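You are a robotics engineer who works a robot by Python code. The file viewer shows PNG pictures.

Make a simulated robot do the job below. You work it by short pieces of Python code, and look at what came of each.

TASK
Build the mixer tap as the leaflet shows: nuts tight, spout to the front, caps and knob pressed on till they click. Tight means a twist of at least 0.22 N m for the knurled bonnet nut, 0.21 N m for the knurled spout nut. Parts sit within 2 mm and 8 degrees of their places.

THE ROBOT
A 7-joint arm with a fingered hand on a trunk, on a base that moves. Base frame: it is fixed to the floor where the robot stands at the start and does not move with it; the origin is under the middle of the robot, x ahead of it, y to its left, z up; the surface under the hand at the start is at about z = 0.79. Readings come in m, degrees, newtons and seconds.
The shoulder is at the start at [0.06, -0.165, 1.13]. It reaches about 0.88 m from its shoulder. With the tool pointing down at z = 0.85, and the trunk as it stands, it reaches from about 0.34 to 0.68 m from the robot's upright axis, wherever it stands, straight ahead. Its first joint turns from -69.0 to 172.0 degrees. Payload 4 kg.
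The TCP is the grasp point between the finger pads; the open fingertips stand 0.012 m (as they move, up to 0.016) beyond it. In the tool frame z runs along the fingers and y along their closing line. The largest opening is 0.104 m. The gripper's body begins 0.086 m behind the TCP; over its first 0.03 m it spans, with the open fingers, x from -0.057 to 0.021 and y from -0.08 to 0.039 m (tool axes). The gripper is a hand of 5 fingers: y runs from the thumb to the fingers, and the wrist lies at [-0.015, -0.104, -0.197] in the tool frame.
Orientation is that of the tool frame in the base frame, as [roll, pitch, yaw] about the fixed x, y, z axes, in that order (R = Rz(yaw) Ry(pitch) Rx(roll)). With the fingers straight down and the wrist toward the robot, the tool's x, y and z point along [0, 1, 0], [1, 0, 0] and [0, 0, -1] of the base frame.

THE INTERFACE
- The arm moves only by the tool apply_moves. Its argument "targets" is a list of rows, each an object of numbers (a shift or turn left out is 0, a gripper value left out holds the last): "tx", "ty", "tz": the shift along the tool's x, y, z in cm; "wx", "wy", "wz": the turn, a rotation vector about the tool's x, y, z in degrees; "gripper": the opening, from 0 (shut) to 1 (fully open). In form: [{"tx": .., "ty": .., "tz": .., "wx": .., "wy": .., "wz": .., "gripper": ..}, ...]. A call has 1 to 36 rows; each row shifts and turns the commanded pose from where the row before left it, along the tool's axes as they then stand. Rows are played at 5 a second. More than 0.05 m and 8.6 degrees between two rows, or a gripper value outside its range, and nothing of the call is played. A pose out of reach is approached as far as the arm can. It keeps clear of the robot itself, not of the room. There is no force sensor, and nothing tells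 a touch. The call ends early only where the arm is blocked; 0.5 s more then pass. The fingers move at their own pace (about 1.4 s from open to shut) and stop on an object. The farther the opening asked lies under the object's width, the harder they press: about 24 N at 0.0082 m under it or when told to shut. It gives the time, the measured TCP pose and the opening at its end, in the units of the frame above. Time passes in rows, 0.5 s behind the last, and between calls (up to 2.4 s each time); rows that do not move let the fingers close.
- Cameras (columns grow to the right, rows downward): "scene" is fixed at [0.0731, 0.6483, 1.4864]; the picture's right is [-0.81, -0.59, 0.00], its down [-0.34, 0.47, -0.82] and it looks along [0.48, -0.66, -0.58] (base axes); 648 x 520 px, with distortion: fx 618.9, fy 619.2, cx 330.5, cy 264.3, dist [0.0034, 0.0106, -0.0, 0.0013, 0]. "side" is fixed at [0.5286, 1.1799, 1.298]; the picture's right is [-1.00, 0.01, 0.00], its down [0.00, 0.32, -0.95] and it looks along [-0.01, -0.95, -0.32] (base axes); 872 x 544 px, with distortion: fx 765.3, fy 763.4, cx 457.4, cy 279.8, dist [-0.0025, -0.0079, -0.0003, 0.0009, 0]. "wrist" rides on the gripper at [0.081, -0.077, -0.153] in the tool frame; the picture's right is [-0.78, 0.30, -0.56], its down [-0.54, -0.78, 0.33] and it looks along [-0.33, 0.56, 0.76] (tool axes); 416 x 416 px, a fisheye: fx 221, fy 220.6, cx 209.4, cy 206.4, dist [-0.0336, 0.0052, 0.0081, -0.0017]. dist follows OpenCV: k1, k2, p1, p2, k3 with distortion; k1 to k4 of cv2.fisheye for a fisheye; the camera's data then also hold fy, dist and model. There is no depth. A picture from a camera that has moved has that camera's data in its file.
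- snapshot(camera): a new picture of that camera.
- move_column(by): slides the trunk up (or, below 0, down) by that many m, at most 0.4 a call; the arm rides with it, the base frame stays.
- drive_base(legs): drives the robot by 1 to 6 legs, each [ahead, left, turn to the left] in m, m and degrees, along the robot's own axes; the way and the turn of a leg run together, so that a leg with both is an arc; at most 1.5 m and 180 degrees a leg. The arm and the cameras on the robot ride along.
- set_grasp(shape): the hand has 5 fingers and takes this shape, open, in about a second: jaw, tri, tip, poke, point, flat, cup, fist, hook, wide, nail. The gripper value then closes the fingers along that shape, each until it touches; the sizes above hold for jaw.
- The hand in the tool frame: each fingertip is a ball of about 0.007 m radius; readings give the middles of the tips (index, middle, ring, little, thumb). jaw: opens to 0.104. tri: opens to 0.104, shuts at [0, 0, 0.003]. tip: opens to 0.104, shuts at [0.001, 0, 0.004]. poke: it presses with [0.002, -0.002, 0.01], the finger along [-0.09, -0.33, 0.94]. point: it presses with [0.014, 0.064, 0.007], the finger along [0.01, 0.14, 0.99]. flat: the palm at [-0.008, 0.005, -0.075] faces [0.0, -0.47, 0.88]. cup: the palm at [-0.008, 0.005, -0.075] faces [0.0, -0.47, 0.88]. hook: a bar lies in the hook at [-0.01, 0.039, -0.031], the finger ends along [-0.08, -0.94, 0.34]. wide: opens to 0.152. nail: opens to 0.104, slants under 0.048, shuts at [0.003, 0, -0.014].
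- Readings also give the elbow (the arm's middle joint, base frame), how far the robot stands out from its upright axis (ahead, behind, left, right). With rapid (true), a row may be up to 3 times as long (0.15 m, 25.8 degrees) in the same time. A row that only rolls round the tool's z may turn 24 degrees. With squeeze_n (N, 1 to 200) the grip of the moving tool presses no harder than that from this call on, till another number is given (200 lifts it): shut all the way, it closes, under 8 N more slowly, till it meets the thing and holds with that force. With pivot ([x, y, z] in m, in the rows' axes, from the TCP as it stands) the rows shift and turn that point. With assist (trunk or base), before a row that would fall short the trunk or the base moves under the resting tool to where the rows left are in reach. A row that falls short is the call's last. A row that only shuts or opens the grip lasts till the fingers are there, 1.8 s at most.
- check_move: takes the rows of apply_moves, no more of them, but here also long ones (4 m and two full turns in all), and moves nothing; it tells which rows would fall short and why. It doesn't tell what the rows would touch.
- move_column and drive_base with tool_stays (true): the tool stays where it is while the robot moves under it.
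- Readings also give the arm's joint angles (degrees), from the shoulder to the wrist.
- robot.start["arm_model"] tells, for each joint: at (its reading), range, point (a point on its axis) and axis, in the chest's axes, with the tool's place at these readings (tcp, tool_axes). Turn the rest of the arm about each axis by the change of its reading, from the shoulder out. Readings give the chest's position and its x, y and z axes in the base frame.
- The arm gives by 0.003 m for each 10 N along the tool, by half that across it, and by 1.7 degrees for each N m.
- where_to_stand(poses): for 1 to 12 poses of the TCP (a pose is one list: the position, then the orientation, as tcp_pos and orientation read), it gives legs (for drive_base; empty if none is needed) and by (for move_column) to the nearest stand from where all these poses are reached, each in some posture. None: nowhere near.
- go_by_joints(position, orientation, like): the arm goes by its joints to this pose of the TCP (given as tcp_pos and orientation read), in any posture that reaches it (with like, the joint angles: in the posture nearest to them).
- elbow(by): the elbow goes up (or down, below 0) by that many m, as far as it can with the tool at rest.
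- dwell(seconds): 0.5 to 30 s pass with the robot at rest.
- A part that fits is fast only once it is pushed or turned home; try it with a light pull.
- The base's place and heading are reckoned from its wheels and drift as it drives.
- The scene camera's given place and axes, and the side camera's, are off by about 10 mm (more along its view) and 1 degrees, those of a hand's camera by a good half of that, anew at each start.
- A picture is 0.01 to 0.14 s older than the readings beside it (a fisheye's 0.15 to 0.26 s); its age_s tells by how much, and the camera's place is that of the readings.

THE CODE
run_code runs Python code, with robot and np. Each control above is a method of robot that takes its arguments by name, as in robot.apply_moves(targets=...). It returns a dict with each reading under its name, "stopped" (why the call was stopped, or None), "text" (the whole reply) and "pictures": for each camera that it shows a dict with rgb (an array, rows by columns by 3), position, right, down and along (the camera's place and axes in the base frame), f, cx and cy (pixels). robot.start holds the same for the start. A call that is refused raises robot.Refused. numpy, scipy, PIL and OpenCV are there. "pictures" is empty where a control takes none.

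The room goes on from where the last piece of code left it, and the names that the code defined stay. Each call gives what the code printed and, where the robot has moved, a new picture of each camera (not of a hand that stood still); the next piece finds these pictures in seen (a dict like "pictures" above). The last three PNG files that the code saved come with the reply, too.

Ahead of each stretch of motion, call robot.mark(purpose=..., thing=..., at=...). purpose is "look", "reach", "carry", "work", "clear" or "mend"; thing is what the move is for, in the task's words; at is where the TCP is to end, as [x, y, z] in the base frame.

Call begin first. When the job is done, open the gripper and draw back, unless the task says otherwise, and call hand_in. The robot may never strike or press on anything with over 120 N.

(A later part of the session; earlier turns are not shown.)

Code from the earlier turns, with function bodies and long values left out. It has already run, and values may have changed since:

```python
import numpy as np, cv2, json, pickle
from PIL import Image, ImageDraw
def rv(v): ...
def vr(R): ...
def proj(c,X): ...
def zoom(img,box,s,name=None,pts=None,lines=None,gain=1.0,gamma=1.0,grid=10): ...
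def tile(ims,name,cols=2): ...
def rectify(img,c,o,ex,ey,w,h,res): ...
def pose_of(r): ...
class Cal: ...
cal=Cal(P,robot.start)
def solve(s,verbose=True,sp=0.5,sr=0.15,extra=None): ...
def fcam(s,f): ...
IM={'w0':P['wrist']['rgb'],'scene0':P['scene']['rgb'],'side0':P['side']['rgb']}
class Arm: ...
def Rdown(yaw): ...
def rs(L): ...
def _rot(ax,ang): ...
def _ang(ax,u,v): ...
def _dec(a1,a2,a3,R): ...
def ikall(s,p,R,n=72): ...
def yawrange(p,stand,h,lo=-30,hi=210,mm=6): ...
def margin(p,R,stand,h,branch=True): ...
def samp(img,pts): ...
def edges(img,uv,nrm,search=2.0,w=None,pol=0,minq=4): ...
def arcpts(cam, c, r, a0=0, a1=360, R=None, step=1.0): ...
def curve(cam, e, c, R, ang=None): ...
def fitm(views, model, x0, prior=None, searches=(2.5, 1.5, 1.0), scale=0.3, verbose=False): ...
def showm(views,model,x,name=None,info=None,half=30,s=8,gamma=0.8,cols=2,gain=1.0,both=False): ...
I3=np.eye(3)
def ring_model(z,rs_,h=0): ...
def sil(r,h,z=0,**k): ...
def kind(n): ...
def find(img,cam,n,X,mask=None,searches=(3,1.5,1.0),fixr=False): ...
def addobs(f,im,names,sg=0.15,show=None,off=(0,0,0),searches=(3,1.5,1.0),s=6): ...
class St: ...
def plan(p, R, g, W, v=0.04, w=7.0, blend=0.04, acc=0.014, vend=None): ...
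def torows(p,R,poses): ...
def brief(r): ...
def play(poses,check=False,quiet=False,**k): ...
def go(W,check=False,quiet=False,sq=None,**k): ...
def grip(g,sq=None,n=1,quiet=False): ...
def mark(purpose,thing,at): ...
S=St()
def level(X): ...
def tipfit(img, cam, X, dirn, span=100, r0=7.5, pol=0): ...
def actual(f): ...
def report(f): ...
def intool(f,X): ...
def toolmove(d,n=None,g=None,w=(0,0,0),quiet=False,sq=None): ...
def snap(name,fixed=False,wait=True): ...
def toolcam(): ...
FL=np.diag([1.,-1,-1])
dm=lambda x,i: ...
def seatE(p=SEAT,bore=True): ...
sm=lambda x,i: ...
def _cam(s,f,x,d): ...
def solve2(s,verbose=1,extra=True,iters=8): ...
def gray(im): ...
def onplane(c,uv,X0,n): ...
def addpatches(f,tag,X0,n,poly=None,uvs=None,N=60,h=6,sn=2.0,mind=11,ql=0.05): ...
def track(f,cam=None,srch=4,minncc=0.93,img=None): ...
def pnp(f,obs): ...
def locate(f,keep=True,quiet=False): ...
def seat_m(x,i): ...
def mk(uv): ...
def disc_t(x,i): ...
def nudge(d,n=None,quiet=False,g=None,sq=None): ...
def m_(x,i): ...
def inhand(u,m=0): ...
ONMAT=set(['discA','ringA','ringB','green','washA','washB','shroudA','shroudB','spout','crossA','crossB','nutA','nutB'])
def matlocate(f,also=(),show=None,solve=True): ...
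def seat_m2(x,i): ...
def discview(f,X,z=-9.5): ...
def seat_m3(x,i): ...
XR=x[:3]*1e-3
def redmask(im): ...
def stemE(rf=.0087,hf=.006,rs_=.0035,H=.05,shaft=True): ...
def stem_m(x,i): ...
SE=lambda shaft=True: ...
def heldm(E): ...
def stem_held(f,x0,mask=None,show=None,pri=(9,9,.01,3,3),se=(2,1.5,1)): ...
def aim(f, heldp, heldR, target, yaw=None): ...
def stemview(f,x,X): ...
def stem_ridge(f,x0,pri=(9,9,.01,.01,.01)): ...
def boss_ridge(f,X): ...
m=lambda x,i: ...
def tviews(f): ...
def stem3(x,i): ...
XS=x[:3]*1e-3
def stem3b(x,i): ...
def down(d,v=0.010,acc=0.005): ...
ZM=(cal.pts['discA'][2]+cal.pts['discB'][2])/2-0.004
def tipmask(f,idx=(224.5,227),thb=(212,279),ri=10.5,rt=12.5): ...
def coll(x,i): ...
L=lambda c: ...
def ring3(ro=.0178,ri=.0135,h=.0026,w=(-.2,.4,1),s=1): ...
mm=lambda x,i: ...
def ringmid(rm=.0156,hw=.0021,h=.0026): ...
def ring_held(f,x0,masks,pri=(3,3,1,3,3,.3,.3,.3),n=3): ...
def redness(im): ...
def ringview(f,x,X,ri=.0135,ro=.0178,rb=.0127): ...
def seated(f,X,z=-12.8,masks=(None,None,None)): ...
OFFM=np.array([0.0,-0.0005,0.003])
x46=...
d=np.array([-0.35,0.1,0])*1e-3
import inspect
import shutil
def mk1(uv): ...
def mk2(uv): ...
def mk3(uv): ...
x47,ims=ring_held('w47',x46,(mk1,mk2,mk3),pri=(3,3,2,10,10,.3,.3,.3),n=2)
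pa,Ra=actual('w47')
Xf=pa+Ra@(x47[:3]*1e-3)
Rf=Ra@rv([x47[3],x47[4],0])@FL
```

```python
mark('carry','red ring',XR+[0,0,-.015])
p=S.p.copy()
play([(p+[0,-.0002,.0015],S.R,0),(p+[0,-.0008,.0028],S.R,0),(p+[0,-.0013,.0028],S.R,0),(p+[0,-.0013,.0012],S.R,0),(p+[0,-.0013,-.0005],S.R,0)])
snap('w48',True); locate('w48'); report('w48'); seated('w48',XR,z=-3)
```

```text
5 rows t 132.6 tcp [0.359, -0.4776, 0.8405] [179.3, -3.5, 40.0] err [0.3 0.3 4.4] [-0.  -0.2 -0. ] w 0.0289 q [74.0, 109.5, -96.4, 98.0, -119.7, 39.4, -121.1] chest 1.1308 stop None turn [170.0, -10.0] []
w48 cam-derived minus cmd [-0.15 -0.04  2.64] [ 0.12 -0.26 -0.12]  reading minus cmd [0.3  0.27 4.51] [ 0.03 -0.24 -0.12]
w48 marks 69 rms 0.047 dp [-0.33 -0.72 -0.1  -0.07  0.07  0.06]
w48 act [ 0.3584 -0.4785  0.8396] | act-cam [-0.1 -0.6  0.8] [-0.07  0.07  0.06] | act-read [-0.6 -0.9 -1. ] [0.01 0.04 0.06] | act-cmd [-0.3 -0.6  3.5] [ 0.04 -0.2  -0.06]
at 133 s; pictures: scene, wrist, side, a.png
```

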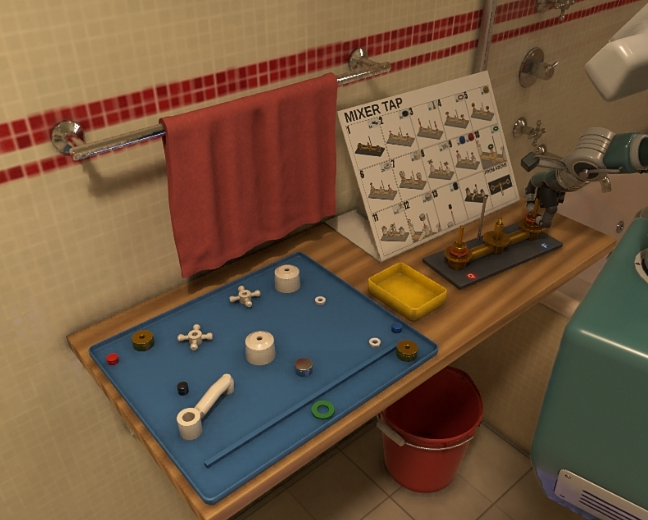

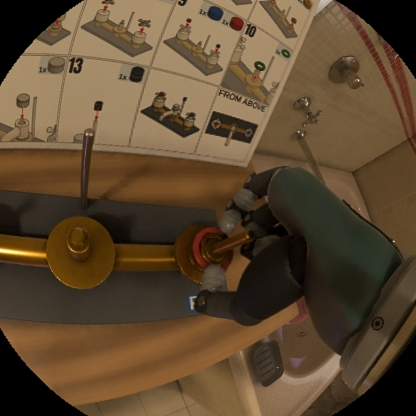

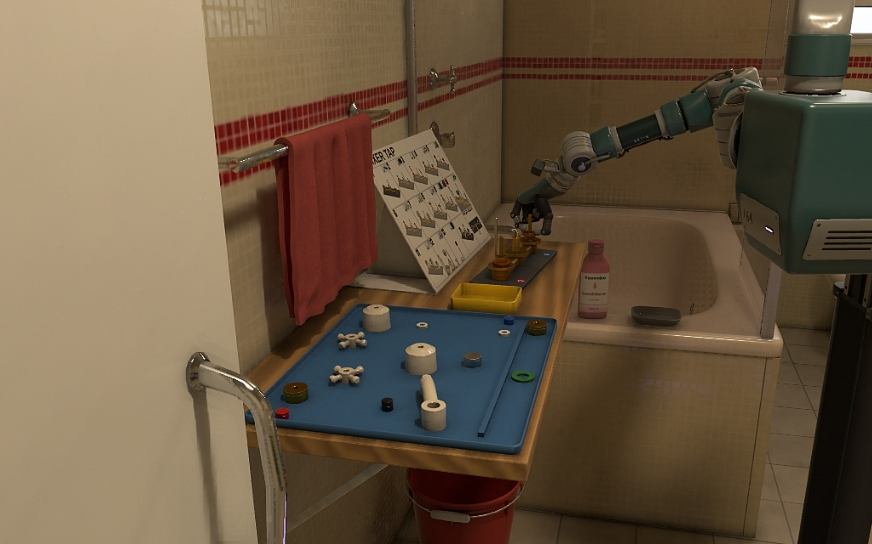

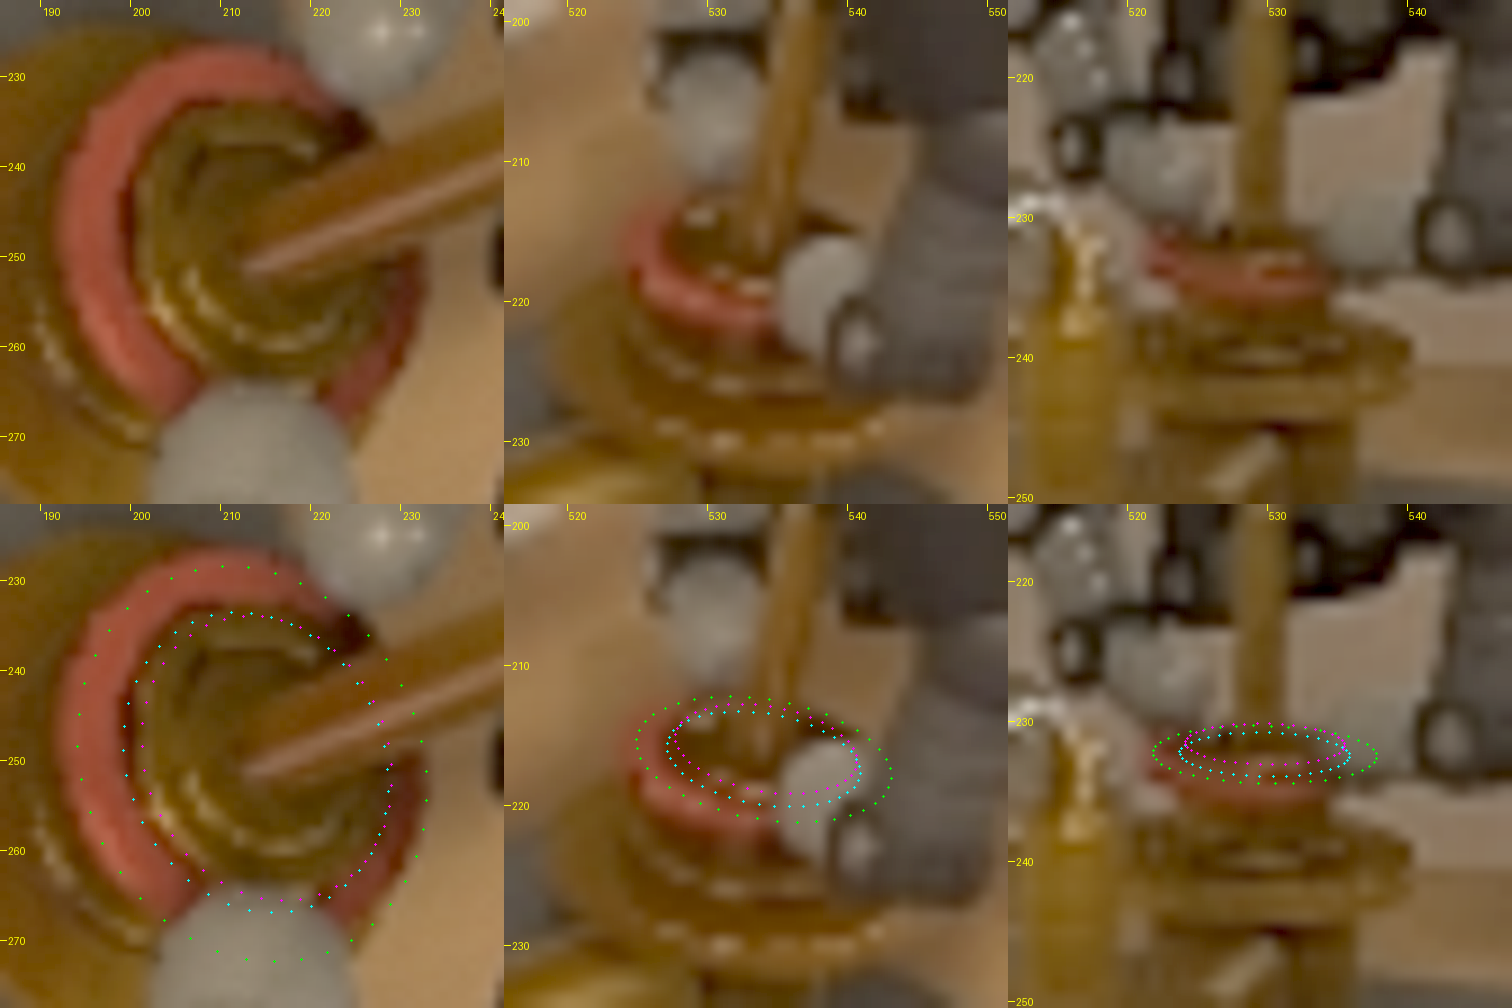

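```python
nudge([0,0,-7.5],3)
mark('clear','red ring',S.p+[0,0,.004])
grip(0.42,n=2)
snap('w49',True); locate('w49'); report('w49'); seated('w49',XR); print(S.r['fingertips'])
```

```text
3 rows t 134.0 tcp [0.3587, -0.4773, 0.8325] [179.3, -3.6, 39.9] err [-0.   0.6  3.9] [ 0.  -0.2 -0.1] w 0.0289 q [73.7, 109.0, -97.3, 97.7, -120.7, 38.4, -119.9] chest 1.1308 stop None turn [170.0, -10.0] []
2 rows t 135.7 tcp [0.359, -0.4773, 0.8323] [179.3, -3.6, 39.9] err [0.3 0.6 3.7] [ 0.  -0.2 -0.1] w 0.0439 q [73.7, 109.0, -97.3, 97.7, -120.7, 38.4, -119.8] chest 1.1308 stop None turn [170.0, -10.0] []
w49 cam-derived minus cmd [-0.04  0.29  2.22] [ 0.13 -0.22  0.  ]  reading minus cmd [0.3  0.57 3.71] [ 0.03 -0.24 -0.12]
w49 marks 63 rms 0.045 dp [ 0.1  -0.82  0.83 -0.09  0.02 -0.09]
w49 act [ 0.3589 -0.4783  0.8324] | act-cam [ 0.3 -0.7  1.6] [-0.09  0.02 -0.09] | act-read [-0.1 -1.   0.1] [0.02 0.04 0.04] | act-cmd [ 0.2 -0.4  3.8] [ 0.05 -0.2  -0.08]
[[0.0012, 0.0296, -0.0134], [-0.0092, -0.0043, -0.0471], [-0.0254, -0.0072, -0.0562], [-0.035, -0.0081, -0.0616], [0.0013, -0.029, -0.0145]]
at 136 s; pictures: scene, wrist, side, a.png
```

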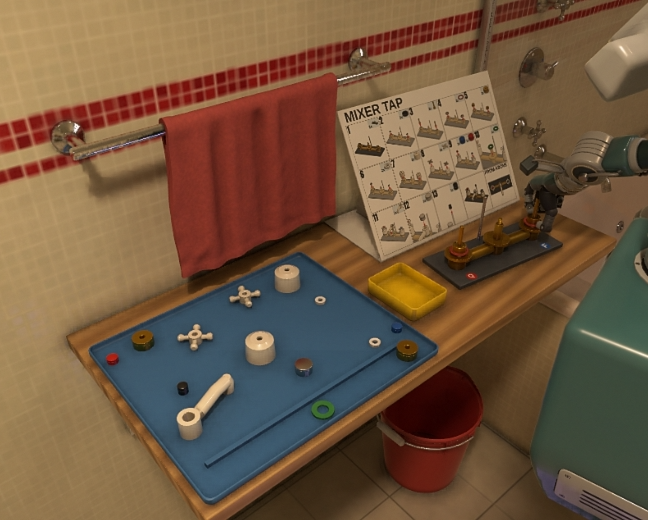

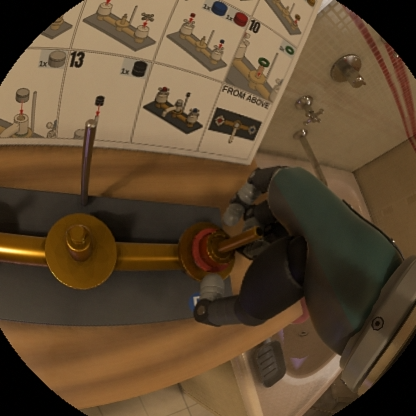

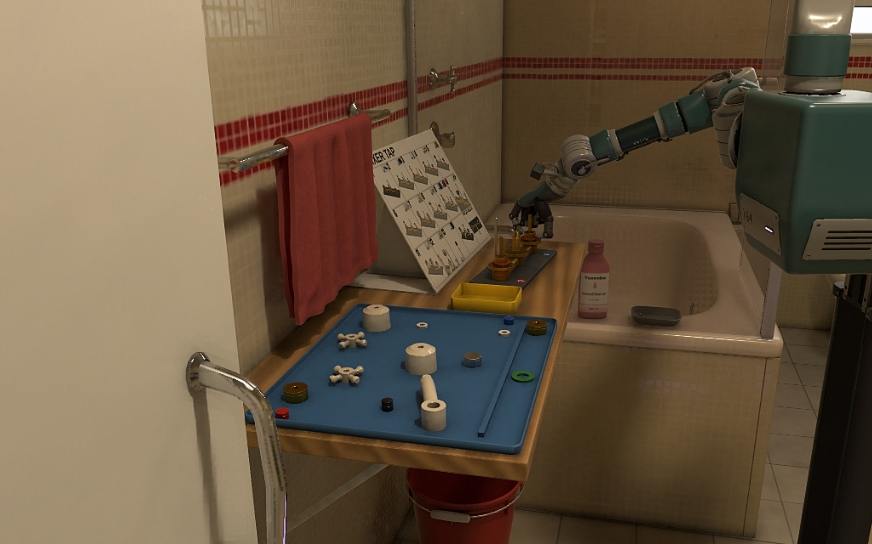

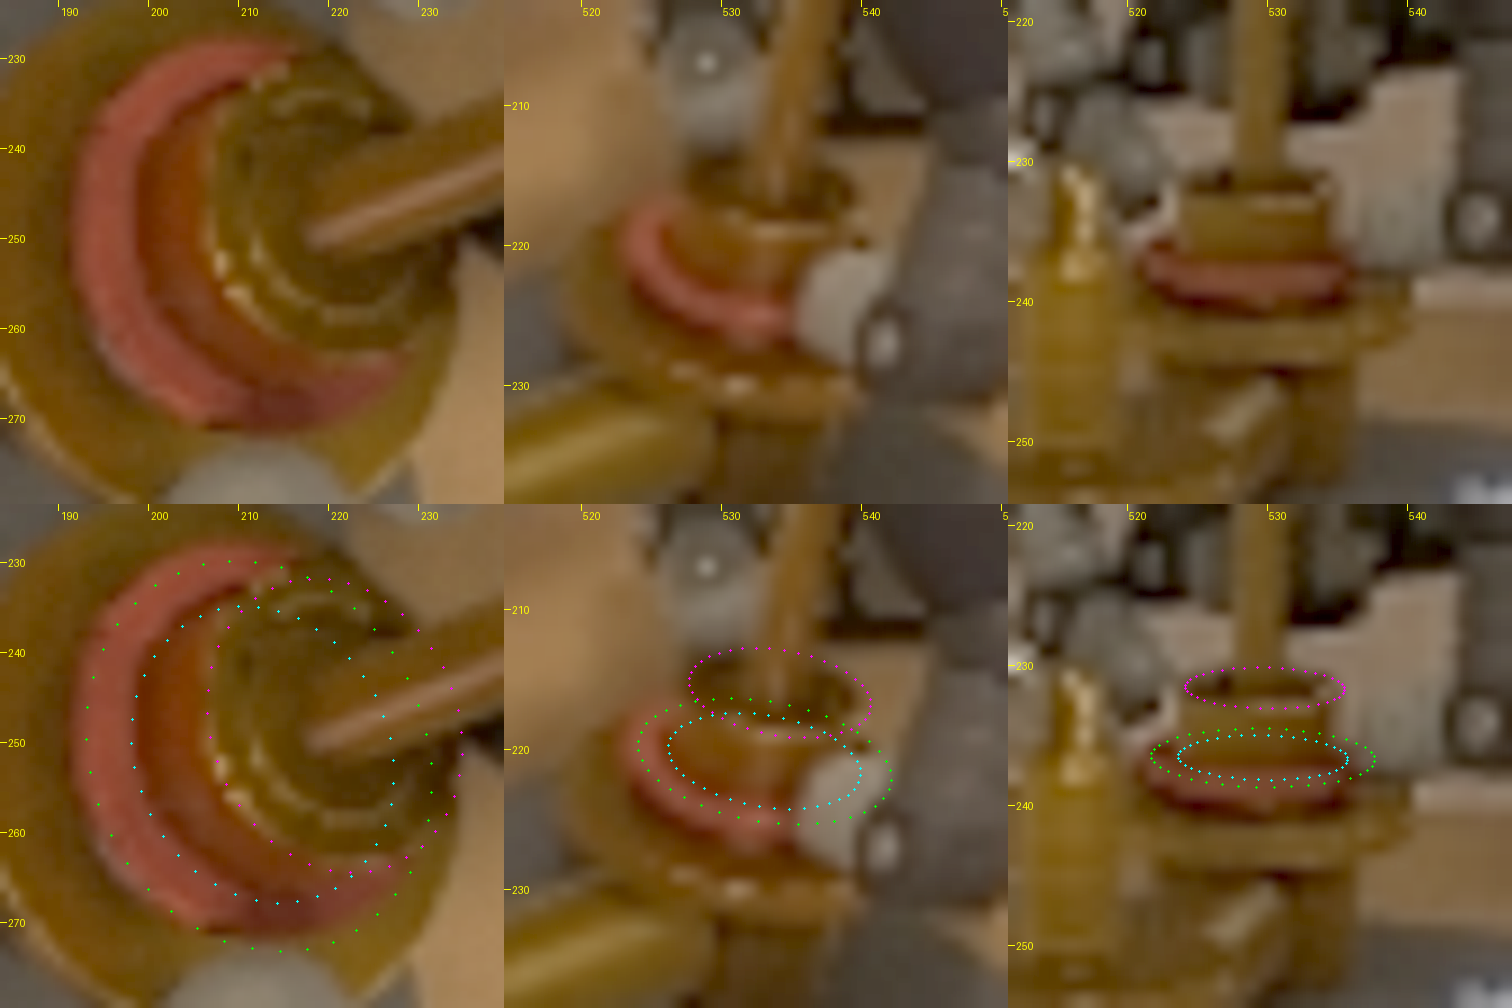

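```python
for k in ['ringA','ringB','discA']: ONMAT.discard(k)
print(ONMAT)
XB=cal.pts['nutB']; print(XB)
fr=[(np.linalg.norm(cal.cam(f)['pos']-XB),f,proj(cal.cam(f),XB).round()) for f in cal.frames if f in IM]
fr=[a for a in sorted(fr,key=lambda a:a[0]) if a[2].min()>20 and a[2].max()<400 and not inhand(a[2],10)][:6]; print(fr)
ims=[]
for d,f,u in fr[:4]:
    im=rectify(IM[f],cal.cam(f),[XB[0]+.07,XB[1]+.07,ZM],[0,-1,0],[-1,0,0],.14,.14,.00028); ims.append(Image.fromarray(im))
tile(ims,'a.png',2)
ims=[zoom(IM[f],(u[0]-30,u[1]-30,u[0]+30,u[1]+30),8,gamma=.6) for d,f,u in fr]; tile(ims,'b.png',3)
for nm,P in [('L',XS),('R',XR),('nutB',XB),('nutA',cal.pts['nutA']),('post',(XS+XR)/2+[0,0,.02])]:
    print(nm,[(y,int(margin(P+[0,0,.005],Rdown(y),(0.0167,0.164,0),1.13)[0])) for y in range(-150,151,15)])
for l in S.log:
    r=l['r']
    if r['shape'] in('jaw','tip') : print(r['shape'],r['width'],np.array(r['fingertips'])[[0,1,4]].tolist())
```

```text
{'green', 'washB', 'shroudB', 'shroudA', 'nutB', 'crossB', 'crossA', 'washA', 'nutA', 'spout'}
[ 0.3916 -0.023   0.8109]
[(np.float64(0.24018765382970053), 'w40', array([304., 357.])), (np.float64(0.2488654711233573), 'w39', array([289., 357.])), (np.float64(0.2565269875314729), 'w41', array([280., 355.])), (np.float64(0.4370931837905556), 'w0', array([ 98., 329.])), (np.float64(0.49100854309462927), 'w1', array([171., 362.]))]
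L [(-150, 19), (-135, 16), (-120, 12), (-105, 11), (-90, 11), (-75, 9), (-60, 11), (-45, 10), (-30, 14), (-15, 15), (0, 19), (15, 27), (30, 25), (45, 24), (60, 25), (75, 28), (90, 17), (105, -99), (120, -99), (135, 34), (150, 44)]
R [(-150, -99), (-135, 0), (-120, 5), (-105, 8), (-90, 10), (-75, 12), (-60, 21), (-45, 30), (-30, 37), (-15, 41), (0, 42), (15, 40), (30, 40), (45, 37), (60, 13), (75, -99), (90, -99), (105, 37), (120, 45), (135, 44), (150, 26)]
nutB [(-150, 34), (-135, 37), (-120, 33), (-105, 29), (-90, 25), (-75, 22), (-60, 22), (-45, 21), (-30, 19), (-15, 17), (0, 16), (15, 12), (30, 7), (45, 4), (60, 1), (75, 0), (90, 0), (105, 2), (120, 6), (135, 11), (150, -99)]
nutA [(-150, -99), (-135, -99), (-120, -99), (-105, -99), (-90, -99), (-75, -99), (-60, -99), (-45, -99), (-30, -99), (-15, -99), (0, -99), (15, -99), (30, -99), (45, -99), (60, 16), (75, 23), (90, 27), (105, 29), (120, 2), (135, -99), (150, -99)]
post [(-150, 9), (-135, 6), (-120, 5), (-105, 5), (-90, 4), (-75, 6), (-60, 6), (-45, 26), (-30, 31), (-15, 33), (0, 35), (15, 32), (30, 31), (45, 32), (60, 35), (75, 10), (90, -99), (105, -99), (120, 31), (135, 40), (150, 44)]
tip 0.023 [[0.0012, 0.0167, 0.0033], [-0.0094, -0.0037, -0.0471], [0.0006, -0.0183, 0.0025]]
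tip 0.0231 [[0.0012, 0.0167, 0.0033], [-0.0094, -0.0037, -0.0471], [0.0006, -0.0183, 0.0025]]
tip 0.0081 [[0.0014, 0.01, 0.0039], [-0.0081, -0.0032, -0.0515], [-0.0007, -0.0092, 0.0026]]
tip 0.0058 [[-0.0001, 0.0088, 0.0042], [-0.0074, -0.0025, -0.0567], [-0.0002, -0.0086, 0.003]]
tip 0.005 [[-0.0001, 0.0088, 0.0042], [-0.0087, -0.0021, -0.0586], [0.0015, -0.0076, 0.0038]]
tip 0.0028 [[-0.0001, 0.0088, 0.0042], [-0.0087, -0.0021, -0.0586], [0.0001, -0.0092, 0.0024]]
tip 0.0043 [[-0.0001, 0.0088, 0.0042], [-0.0087, -0.0021, -0.0586], [0.001, -0.008, 0.0025]]
tip 0.0215 [[-0.0001, 0.0179, 0.0036], [-0.0091, -0.0035, -0.0498], [-0.0005, -0.0183, 0.0027]]
tip 0.0213 [[-0.0001, 0.0179, 0.0036], [-0.0086, -0.0037, -0.0476], [-0.0005, -0.0183, 0.0027]]
tip 0.0213 [[-0.0001, 0.0179, 0.0036], [-0.0086, -0.0037, -0.0476], [-0.0005, -0.0183, 0.0027]]
tip 0.0045 [[0.0012, 0.0075, 0.0037], [-0.0087, -0.0032, -0.0552], [0.0001, -0.0129, 0.0027]]
tip 0.0045 [[0.0012, 0.0075, 0.0037], [-0.0078, -0.0024, -0.0591], [0.0001, -0.0129, 0.0027]]
tip 0.0045 [[0.0012, 0.0075, 0.0037], [-0.0078, -0.0024, -0.0591], [0.0001, -0.0129, 0.0027]]
tip 0.0045 [[0.0012, 0.0075, 0.0037], [-0.0078, -0.0024, -0.0591], [0.0001, -0.0129, 0.0027]]
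tip 0.0051 [[0.0021, 0.0073, 0.0037], [-0.0078, -0.0024, -0.0591], [-0.0005, -0.0108, 0.0021]]
tip 0.0234 [[0.0003, 0.0176, 0.0045], [-0.0083, -0.0037, -0.0502], [-0.0001, -0.0187, 0.0025]]
tip 0.0235 [[0.0003, 0.0176, 0.0045], [-0.0088, -0.0046, -0.0475], [-0.0001, -0.0187, 0.0025]]
at 136 s; pictures: a.png, b.png
```

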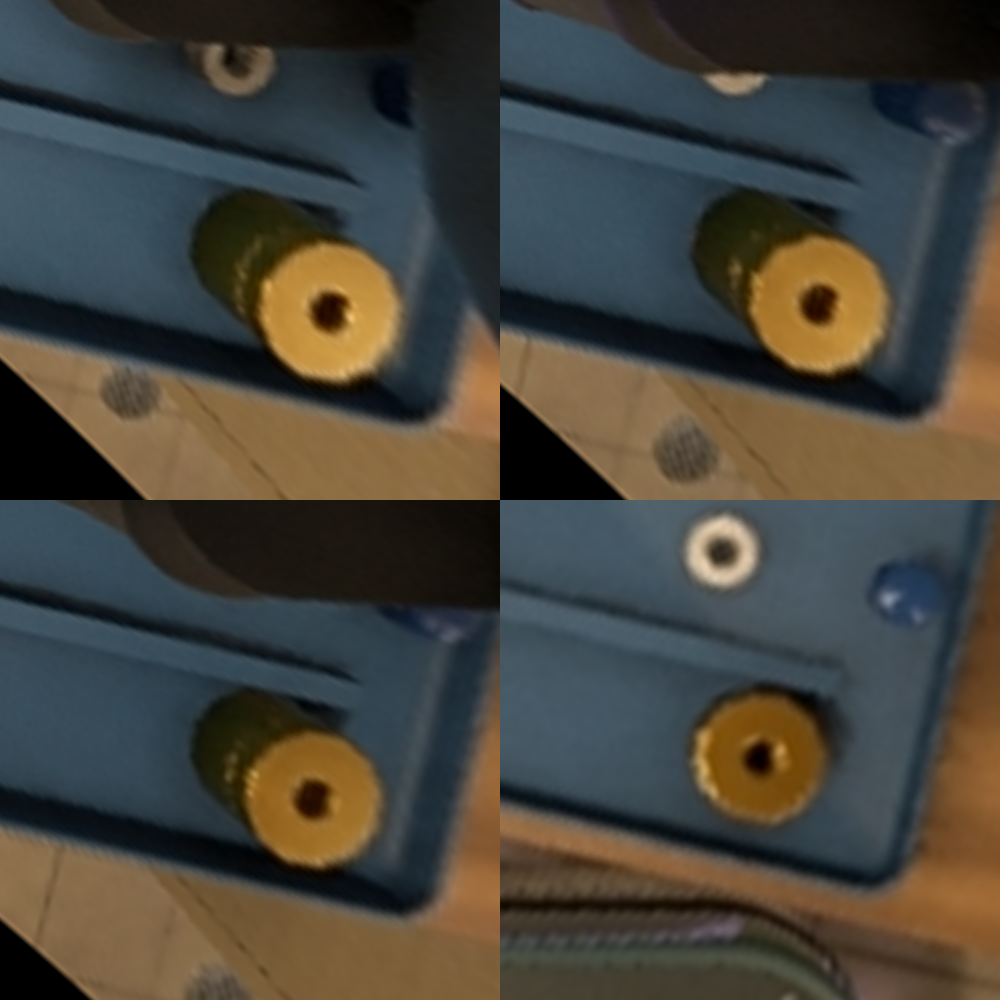

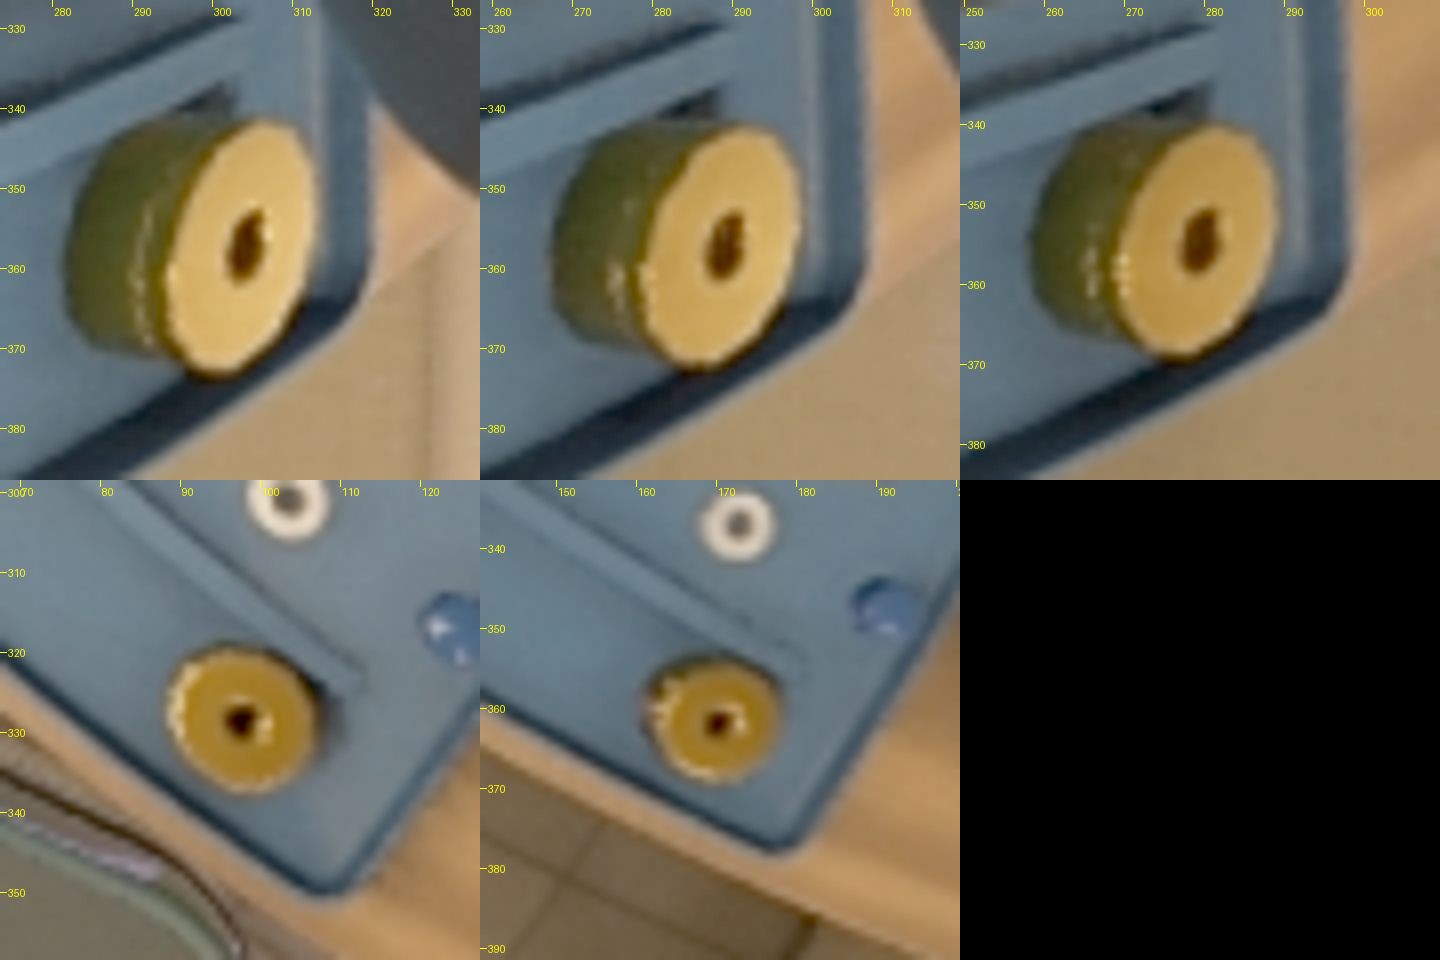

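```python
def nutm(x,i):
    c=np.array([x[0],x[1],x[2]])*1e-3; rt,rh,rs,H=np.array(x[3:7])*1e-3
    return c,I3,[dict(r=rt,z=0,pol=-1),dict(r=rh,z=0,a=(-90,90),pol=1),dict(r=rs,z=-H,a=(-75,75))]
V=[(IM[f],cal.cam(f)) for f in('w40','w39','w41')]
V2=V+[(IM['w0'],cal.cam('w0'))]
def nutm2(x,i):
    c,R,E=nutm(x,i); return c,R,(E if i<3 else E[:1])
x,inf=fitm(V2,nutm2,[391.6,-23,811,17.5,4.5,16,17],prior=[3,3,3,2,2,2,2]); print(x.round(2),inf['sd'].round(2),inf['rms'],inf['per'])
showm(V2,nutm2,x,'a.png',half=24,s=12,gamma=.6)
u=proj(cal.cam('side'),XB); u2=proj(cal.cam('side'),cal.pts['nutA'])
tile([zoom(IM['sidew49'],(u[0]-18,u[1]-14,u[0]+18,u[1]+22),14,gamma=.6),zoom(IM['sidew49'],(u2[0]-18,u2[1]-14,u2[0]+18,u2[1]+22),14,gamma=.6)],'b.png')
```

```text
[391.28 -23.44 810.56  16.89   4.85  16.93  16.8 ] [0.19 0.24 0.21 0.05 0.11 0.21 0.23] 0.19462712356303324 [(0, 0, 97, 0.03), (0, 1, 13, 0.04), (0, 2, 39, 0.07), (1, 0, 94, -0.0), (1, 1, 13, -0.05), (1, 2, 35, 0.0), (2, 0, 91, 0.01), (2, 1, 13, -0.01), (2, 2, 35, 0.0), (3, 0, 53, 0.21)]
at 136 s; pictures: a.png, b.png
```

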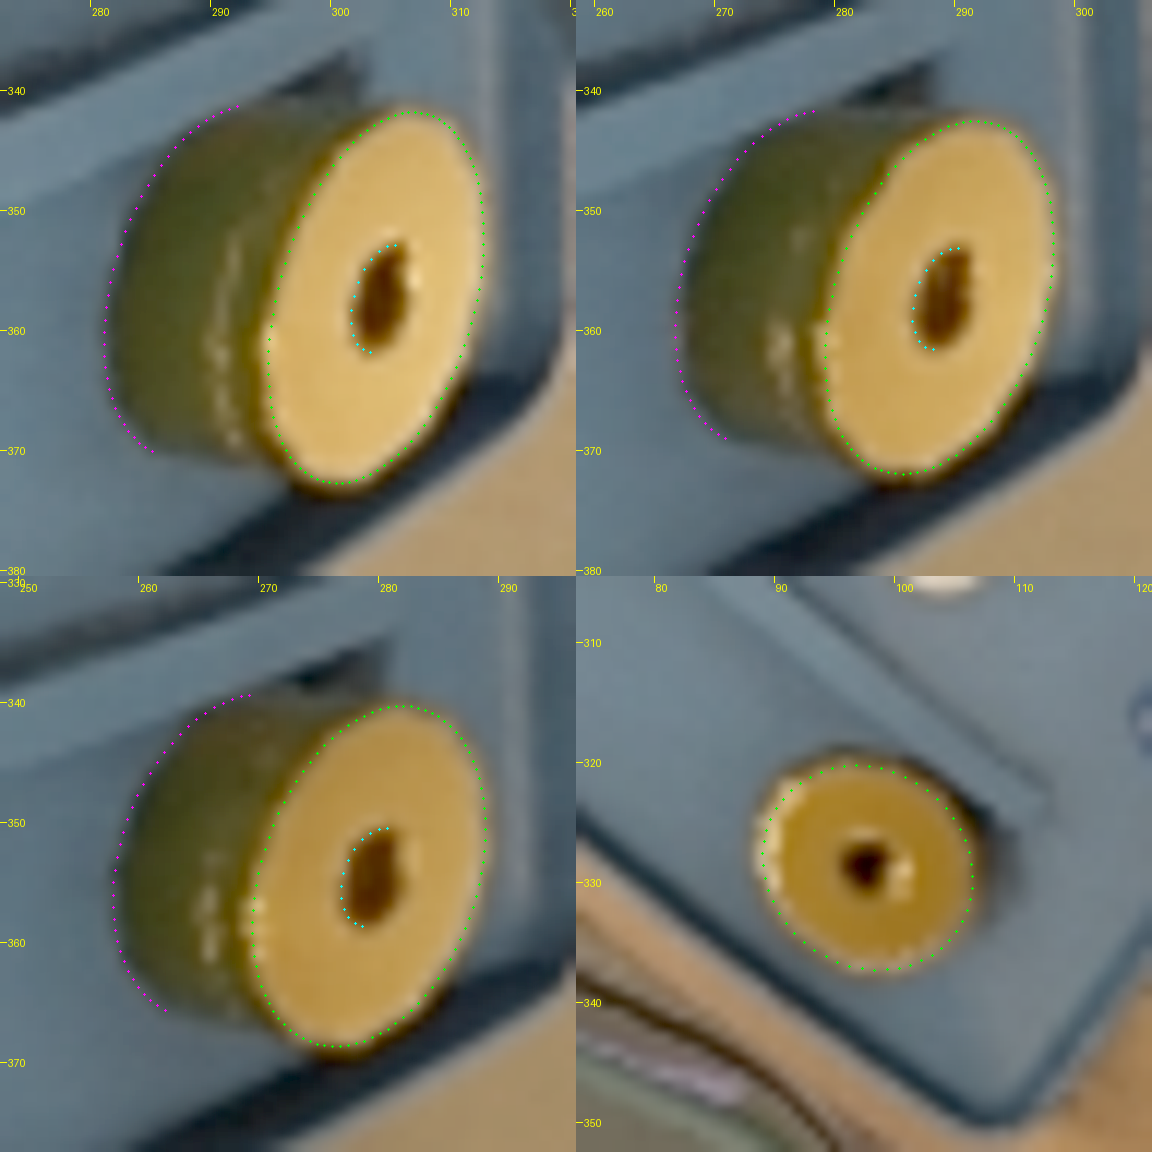

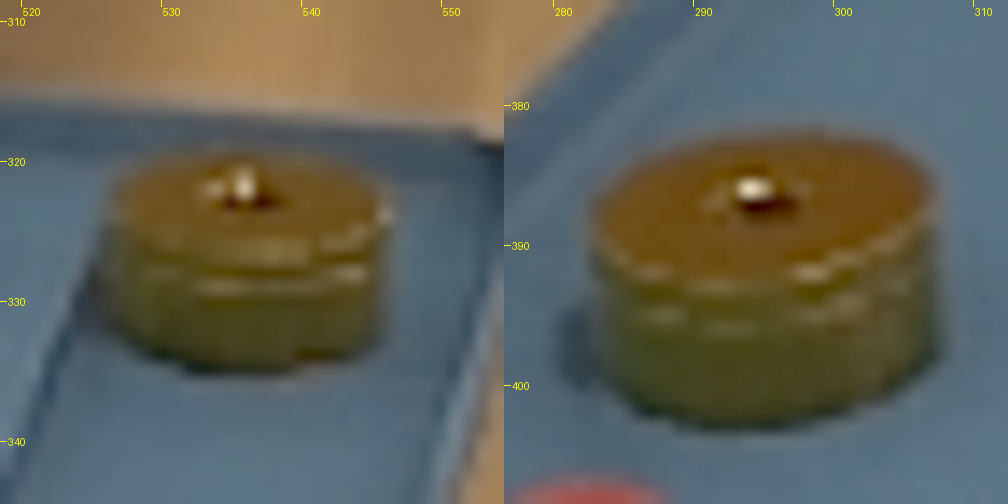

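```python
cal.pts['nutB']=np.array([.3913,-.0234,.8106]); XB=cal.pts['nutB']
mark('clear','red ring',S.p+[0,0,.09])
RB=Rdown(-12); hov=np.array([XB[0],XB[1],.862])-OFFM+RB@[.002,0,0]
up=S.p+[0,0,.10]
W=[(S.p+[0,0,.07],),(up,),(np.array([.375,-.27,.945]),Rdown(15)),(hov+[0,0,.06],RB),(hov,)]
go(W,check=True,blend=.03)
```

```text
check: every row is in reach
fingertips at the last pose, as now bent (base frame): [[0.388, -0.052, 0.876], [0.385, -0.018, 0.909], [0.37, -0.011, 0.918], [0.359, -0.008, 0.923], [0.4, 0.005, 0.877]]
at 136 s; pictures: scene, wrist, side
```

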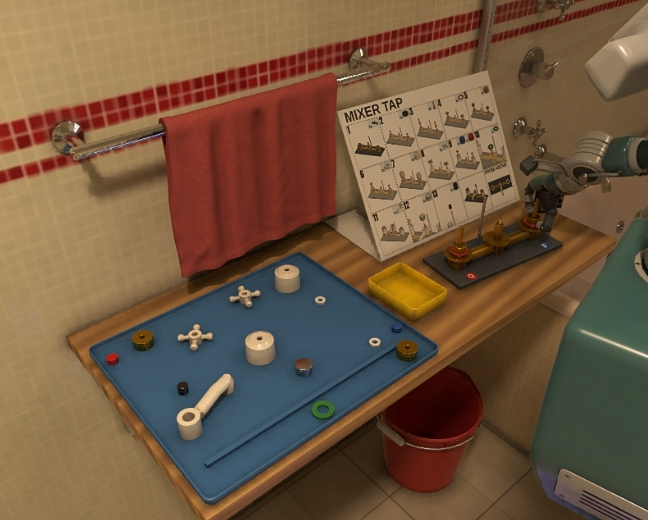

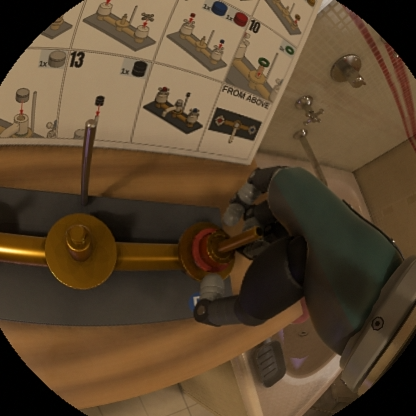

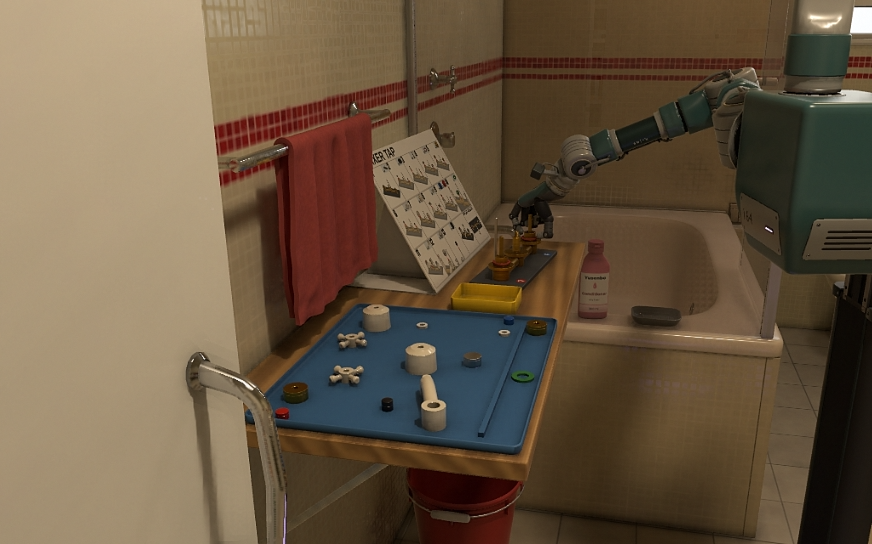

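```python
mark('clear','red ring',S.p+[0,0,.105])
go([(S.p+[0,0,.07],),(S.p+[0,.01,.105],)],blend=.02)
mark('reach','bonnet nut',[XB[0],XB[1],.8075])
S.r=robot.set_grasp(shape='tri'); S.g=1.0; print(S.r['fingertips'],S.r['width'])
snap('w50',True,wait=False); locate('w50'); report('w50')
hov=np.array([XB[0],XB[1],.842])-OFFM+RB@[.002,0,0]
go([(np.array([.375,-.25,.945]),Rdown(14),.7),(hov+[0,0,.07],RB,.48),(hov,)],blend=.05)
snap('w51',True); matlocate('w51',also=['nutB']); print(S.r['fingertips'],S.r['width']); print(intool('w51',cal.pts['nutB'])*1e3)
Image.fromarray(IM['w51']).resize((832,832),Image.BICUBIC).save('a.png')
Image.fromarray(IM['w50']).resize((832,832),Image.BICUBIC).save('b.png')
```

```text
6 rows t 137.7 tcp [0.3571, -0.4671, 0.938] [179.1, -3.5, 39.9] err [-1.6  0.8  4.4] [-0.2 -0.3 -0.1] w 0.0439 q [75.8, 114.1, -80.7, 102.9, -110.6, 55.0, -130.6] chest 1.1281 stop None turn [90.0, -20.0] []
[[0.008, 0.057, 0.0029], [-0.0096, 0.0516, 0.0035], [-0.0252, -0.0073, -0.0548], [-0.035, -0.0081, -0.0616], [0.001, -0.0583, 0.0022]] 0.0944
w50 cam-derived minus cmd [-1.    1.01  2.27] [ 0.1  -0.23 -0.04]  reading minus cmd [-1.3   0.47  3.31] [ 0.11 -0.17 -0.12]
w50 marks 108 rms 0.055 dp [-0.33 -1.04  0.63 -0.05 -0.01  0.  ]
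w50 act [ 0.3572 -0.4682  0.937 ] | act-cam [-0.5 -1.3  1.2] [-0.05 -0.01  0.  ] | act-read [-0.2 -0.8  0.1] [-0.05 -0.07  0.08] | act-cmd [-1.5 -0.3  3.4] [ 0.06 -0.24 -0.04]
18 rows t 143.2 tcp [0.3922, -0.0237, 0.843] [179.7, 0.1, -12.2] err [-1.1 -0.4  4. ] [-0.3  0.2 -0.2] w 0.0502 q [102.4, 38.6, -122.6, 123.8, -92.2, 101.4, 5.3] chest 1.1315 stop None turn [200.0, -60.0] []
w51 cam-derived minus cmd [ 0.05 -2.58  2.61] [-0.21  0.05 -0.12]  reading minus cmd [-0.96 -0.48  4.3 ] [-0.27  0.16 -0.2 ]
w51 {'nutB': ([-0.4, -0.2], [16.89], np.float64(0.29)), 'washA': ([-0.4, -0.5], [9.52, 4.42], np.float64(0.19)), 'washB': ([-0.0, -1.0], [9.52, 4.49], np.float64(0.16))}
w51 marks 12 rms 0.149 dp [ 0.22  0.13 -0.38  0.12 -0.03  0.15]
w51 act [ 0.3931 -0.0246  0.8421] | act-cam [-0.2  1.3  0.5] [ 0.08 -0.01  0.13] | act-read [ 0.8 -0.8 -1.2] [ 0.14 -0.12  0.2 ] | act-cmd [-0.2 -1.3  3.1] [-0.13  0.04  0.  ]
[[0.0086, 0.032, 0.0038], [-0.0092, 0.0326, 0.0044], [-0.0252, -0.0073, -0.0548], [-0.035, -0.0081, -0.0616], [0.0003, -0.0329, 0.003]] 0.0502
[-1.8372 -1.2874 31.2265]
at 144 s; pictures: scene, wrist, side, a.png, b.png
```

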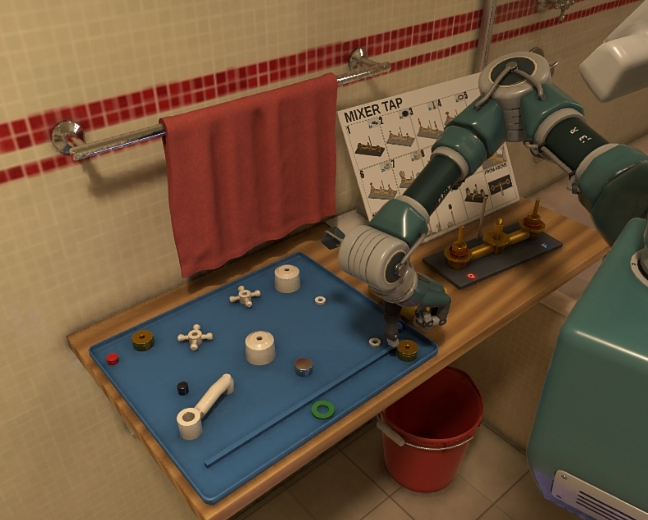

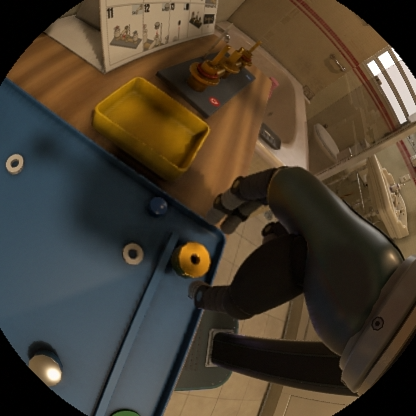

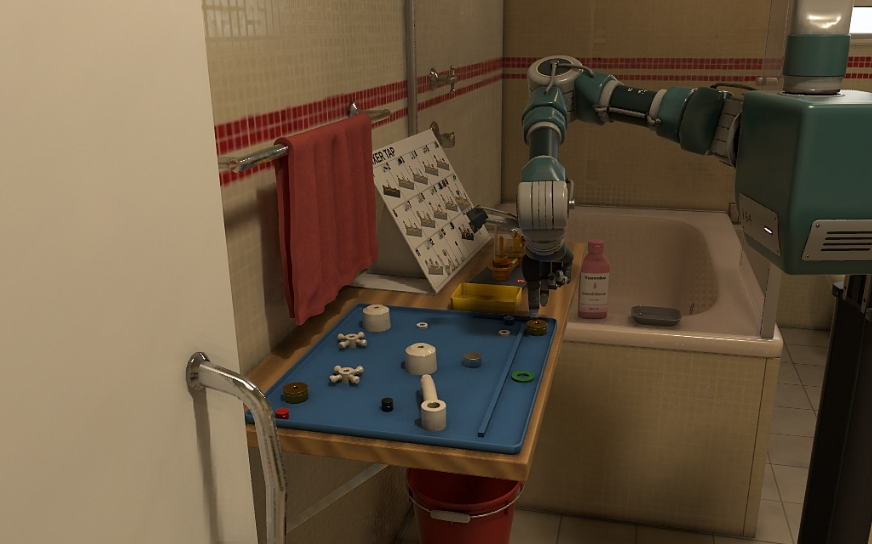

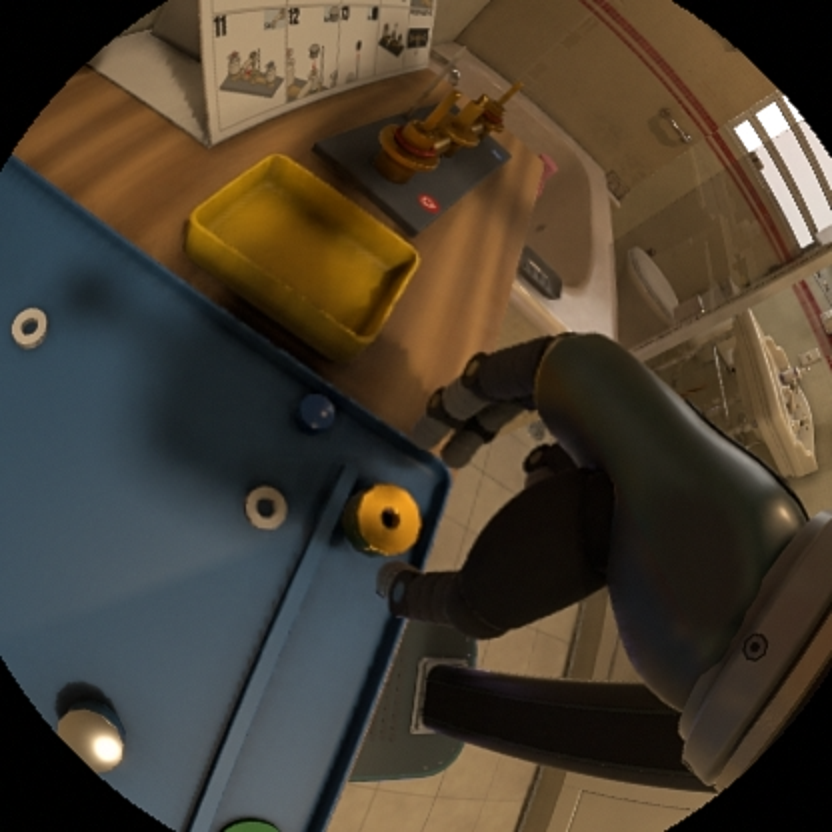

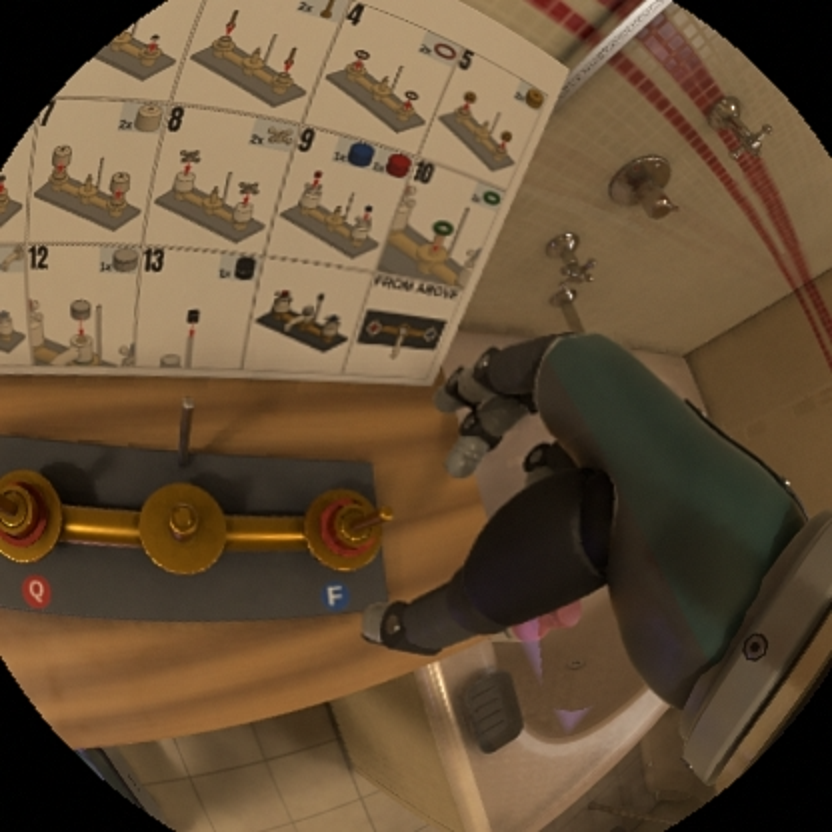

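```python
down([-1.7,-1.7,34.6])
grip(0,sq=8,n=3); print(S.r['fingertips'])
snap('w52',True)
ONMAT.discard('nutB'); matlocate('w52')
def nuth(x,i):
    c=np.array(x[:3])*1e-3; R=rv([x[3],x[4],0])@FL
    return c,R,[dict(r=x[5]*1e-3,z=0,pol=-1),dict(r=x[6]*1e-3,z=0,a=(-90,90),pol=1),dict(r=x[5]*1e-3,z=-.0167,a=(-70,70))]
x0=np.r_[intool('w52',cal.pts['nutB'])*1e3,0,0,16.9,4.8]; print(x0)
showm(tviews('w52'),nuth,x0,'a.png',half=32,s=8,gamma=.6,cols=2,both=True)
```

```text
6 rows t 145.2 tcp [0.3933, -0.0211, 0.8075] [179.7, 0.2, -12.2] err [1.4 0.2 3.1] [-0.3  0.3 -0.2] w 0.0502 q [98.1, 37.0, -124.1, 121.5, -96.0, 98.9, 6.5] chest 1.1315 stop None turn [200.0, -140.0] []
3 rows t 147.2 tcp [0.3915, -0.0222, 0.8067] [179.7, 0.1, -12.2] err [-0.4 -0.9  2.3] [-0.3  0.2 -0.2] w 0.0265 q [98.0, 37.0, -124.2, 121.6, -96.1, 98.9, 6.6] chest 1.1315 stop None turn [200.0, -140.0] []
[[0.009, 0.0189, 0.0034], [-0.0089, 0.0195, 0.0045], [-0.0254, -0.0059, -0.0624], [-0.037, -0.0069, -0.0676], [0.0002, -0.0231, 0.0026]]
w52 cam-derived minus cmd [ 1.78 -2.76  1.97] [-0.13  0.14 -0.08]  reading minus cmd [-0.45 -0.9   2.3 ] [-0.27  0.16 -0.2 ]
w52 {'washA': ([0.1, -0.6], [9.54, 4.63], np.float64(0.29)), 'washB': ([-0.6, -0.6], [9.42, 4.48], np.float64(0.13))}
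w52 marks 8 rms 0.041 dp [ 0.05  0.75  0.64 -0.04 -0.03  0.06]
w52 act [ 0.3927 -0.0225  0.8071] | act-cam [-1.   1.6  0.8] [-0.04 -0.04  0.06] | act-read [ 1.2 -0.3  0.4] [ 0.1  -0.06  0.18] | act-cmd [ 0.7 -1.2  2.7] [-0.17  0.1  -0.02]
[-1.0123  0.8328 -3.6808  0.      0.     16.9     4.8   ]
at 148 s; pictures: scene, wrist, side, a.png
```

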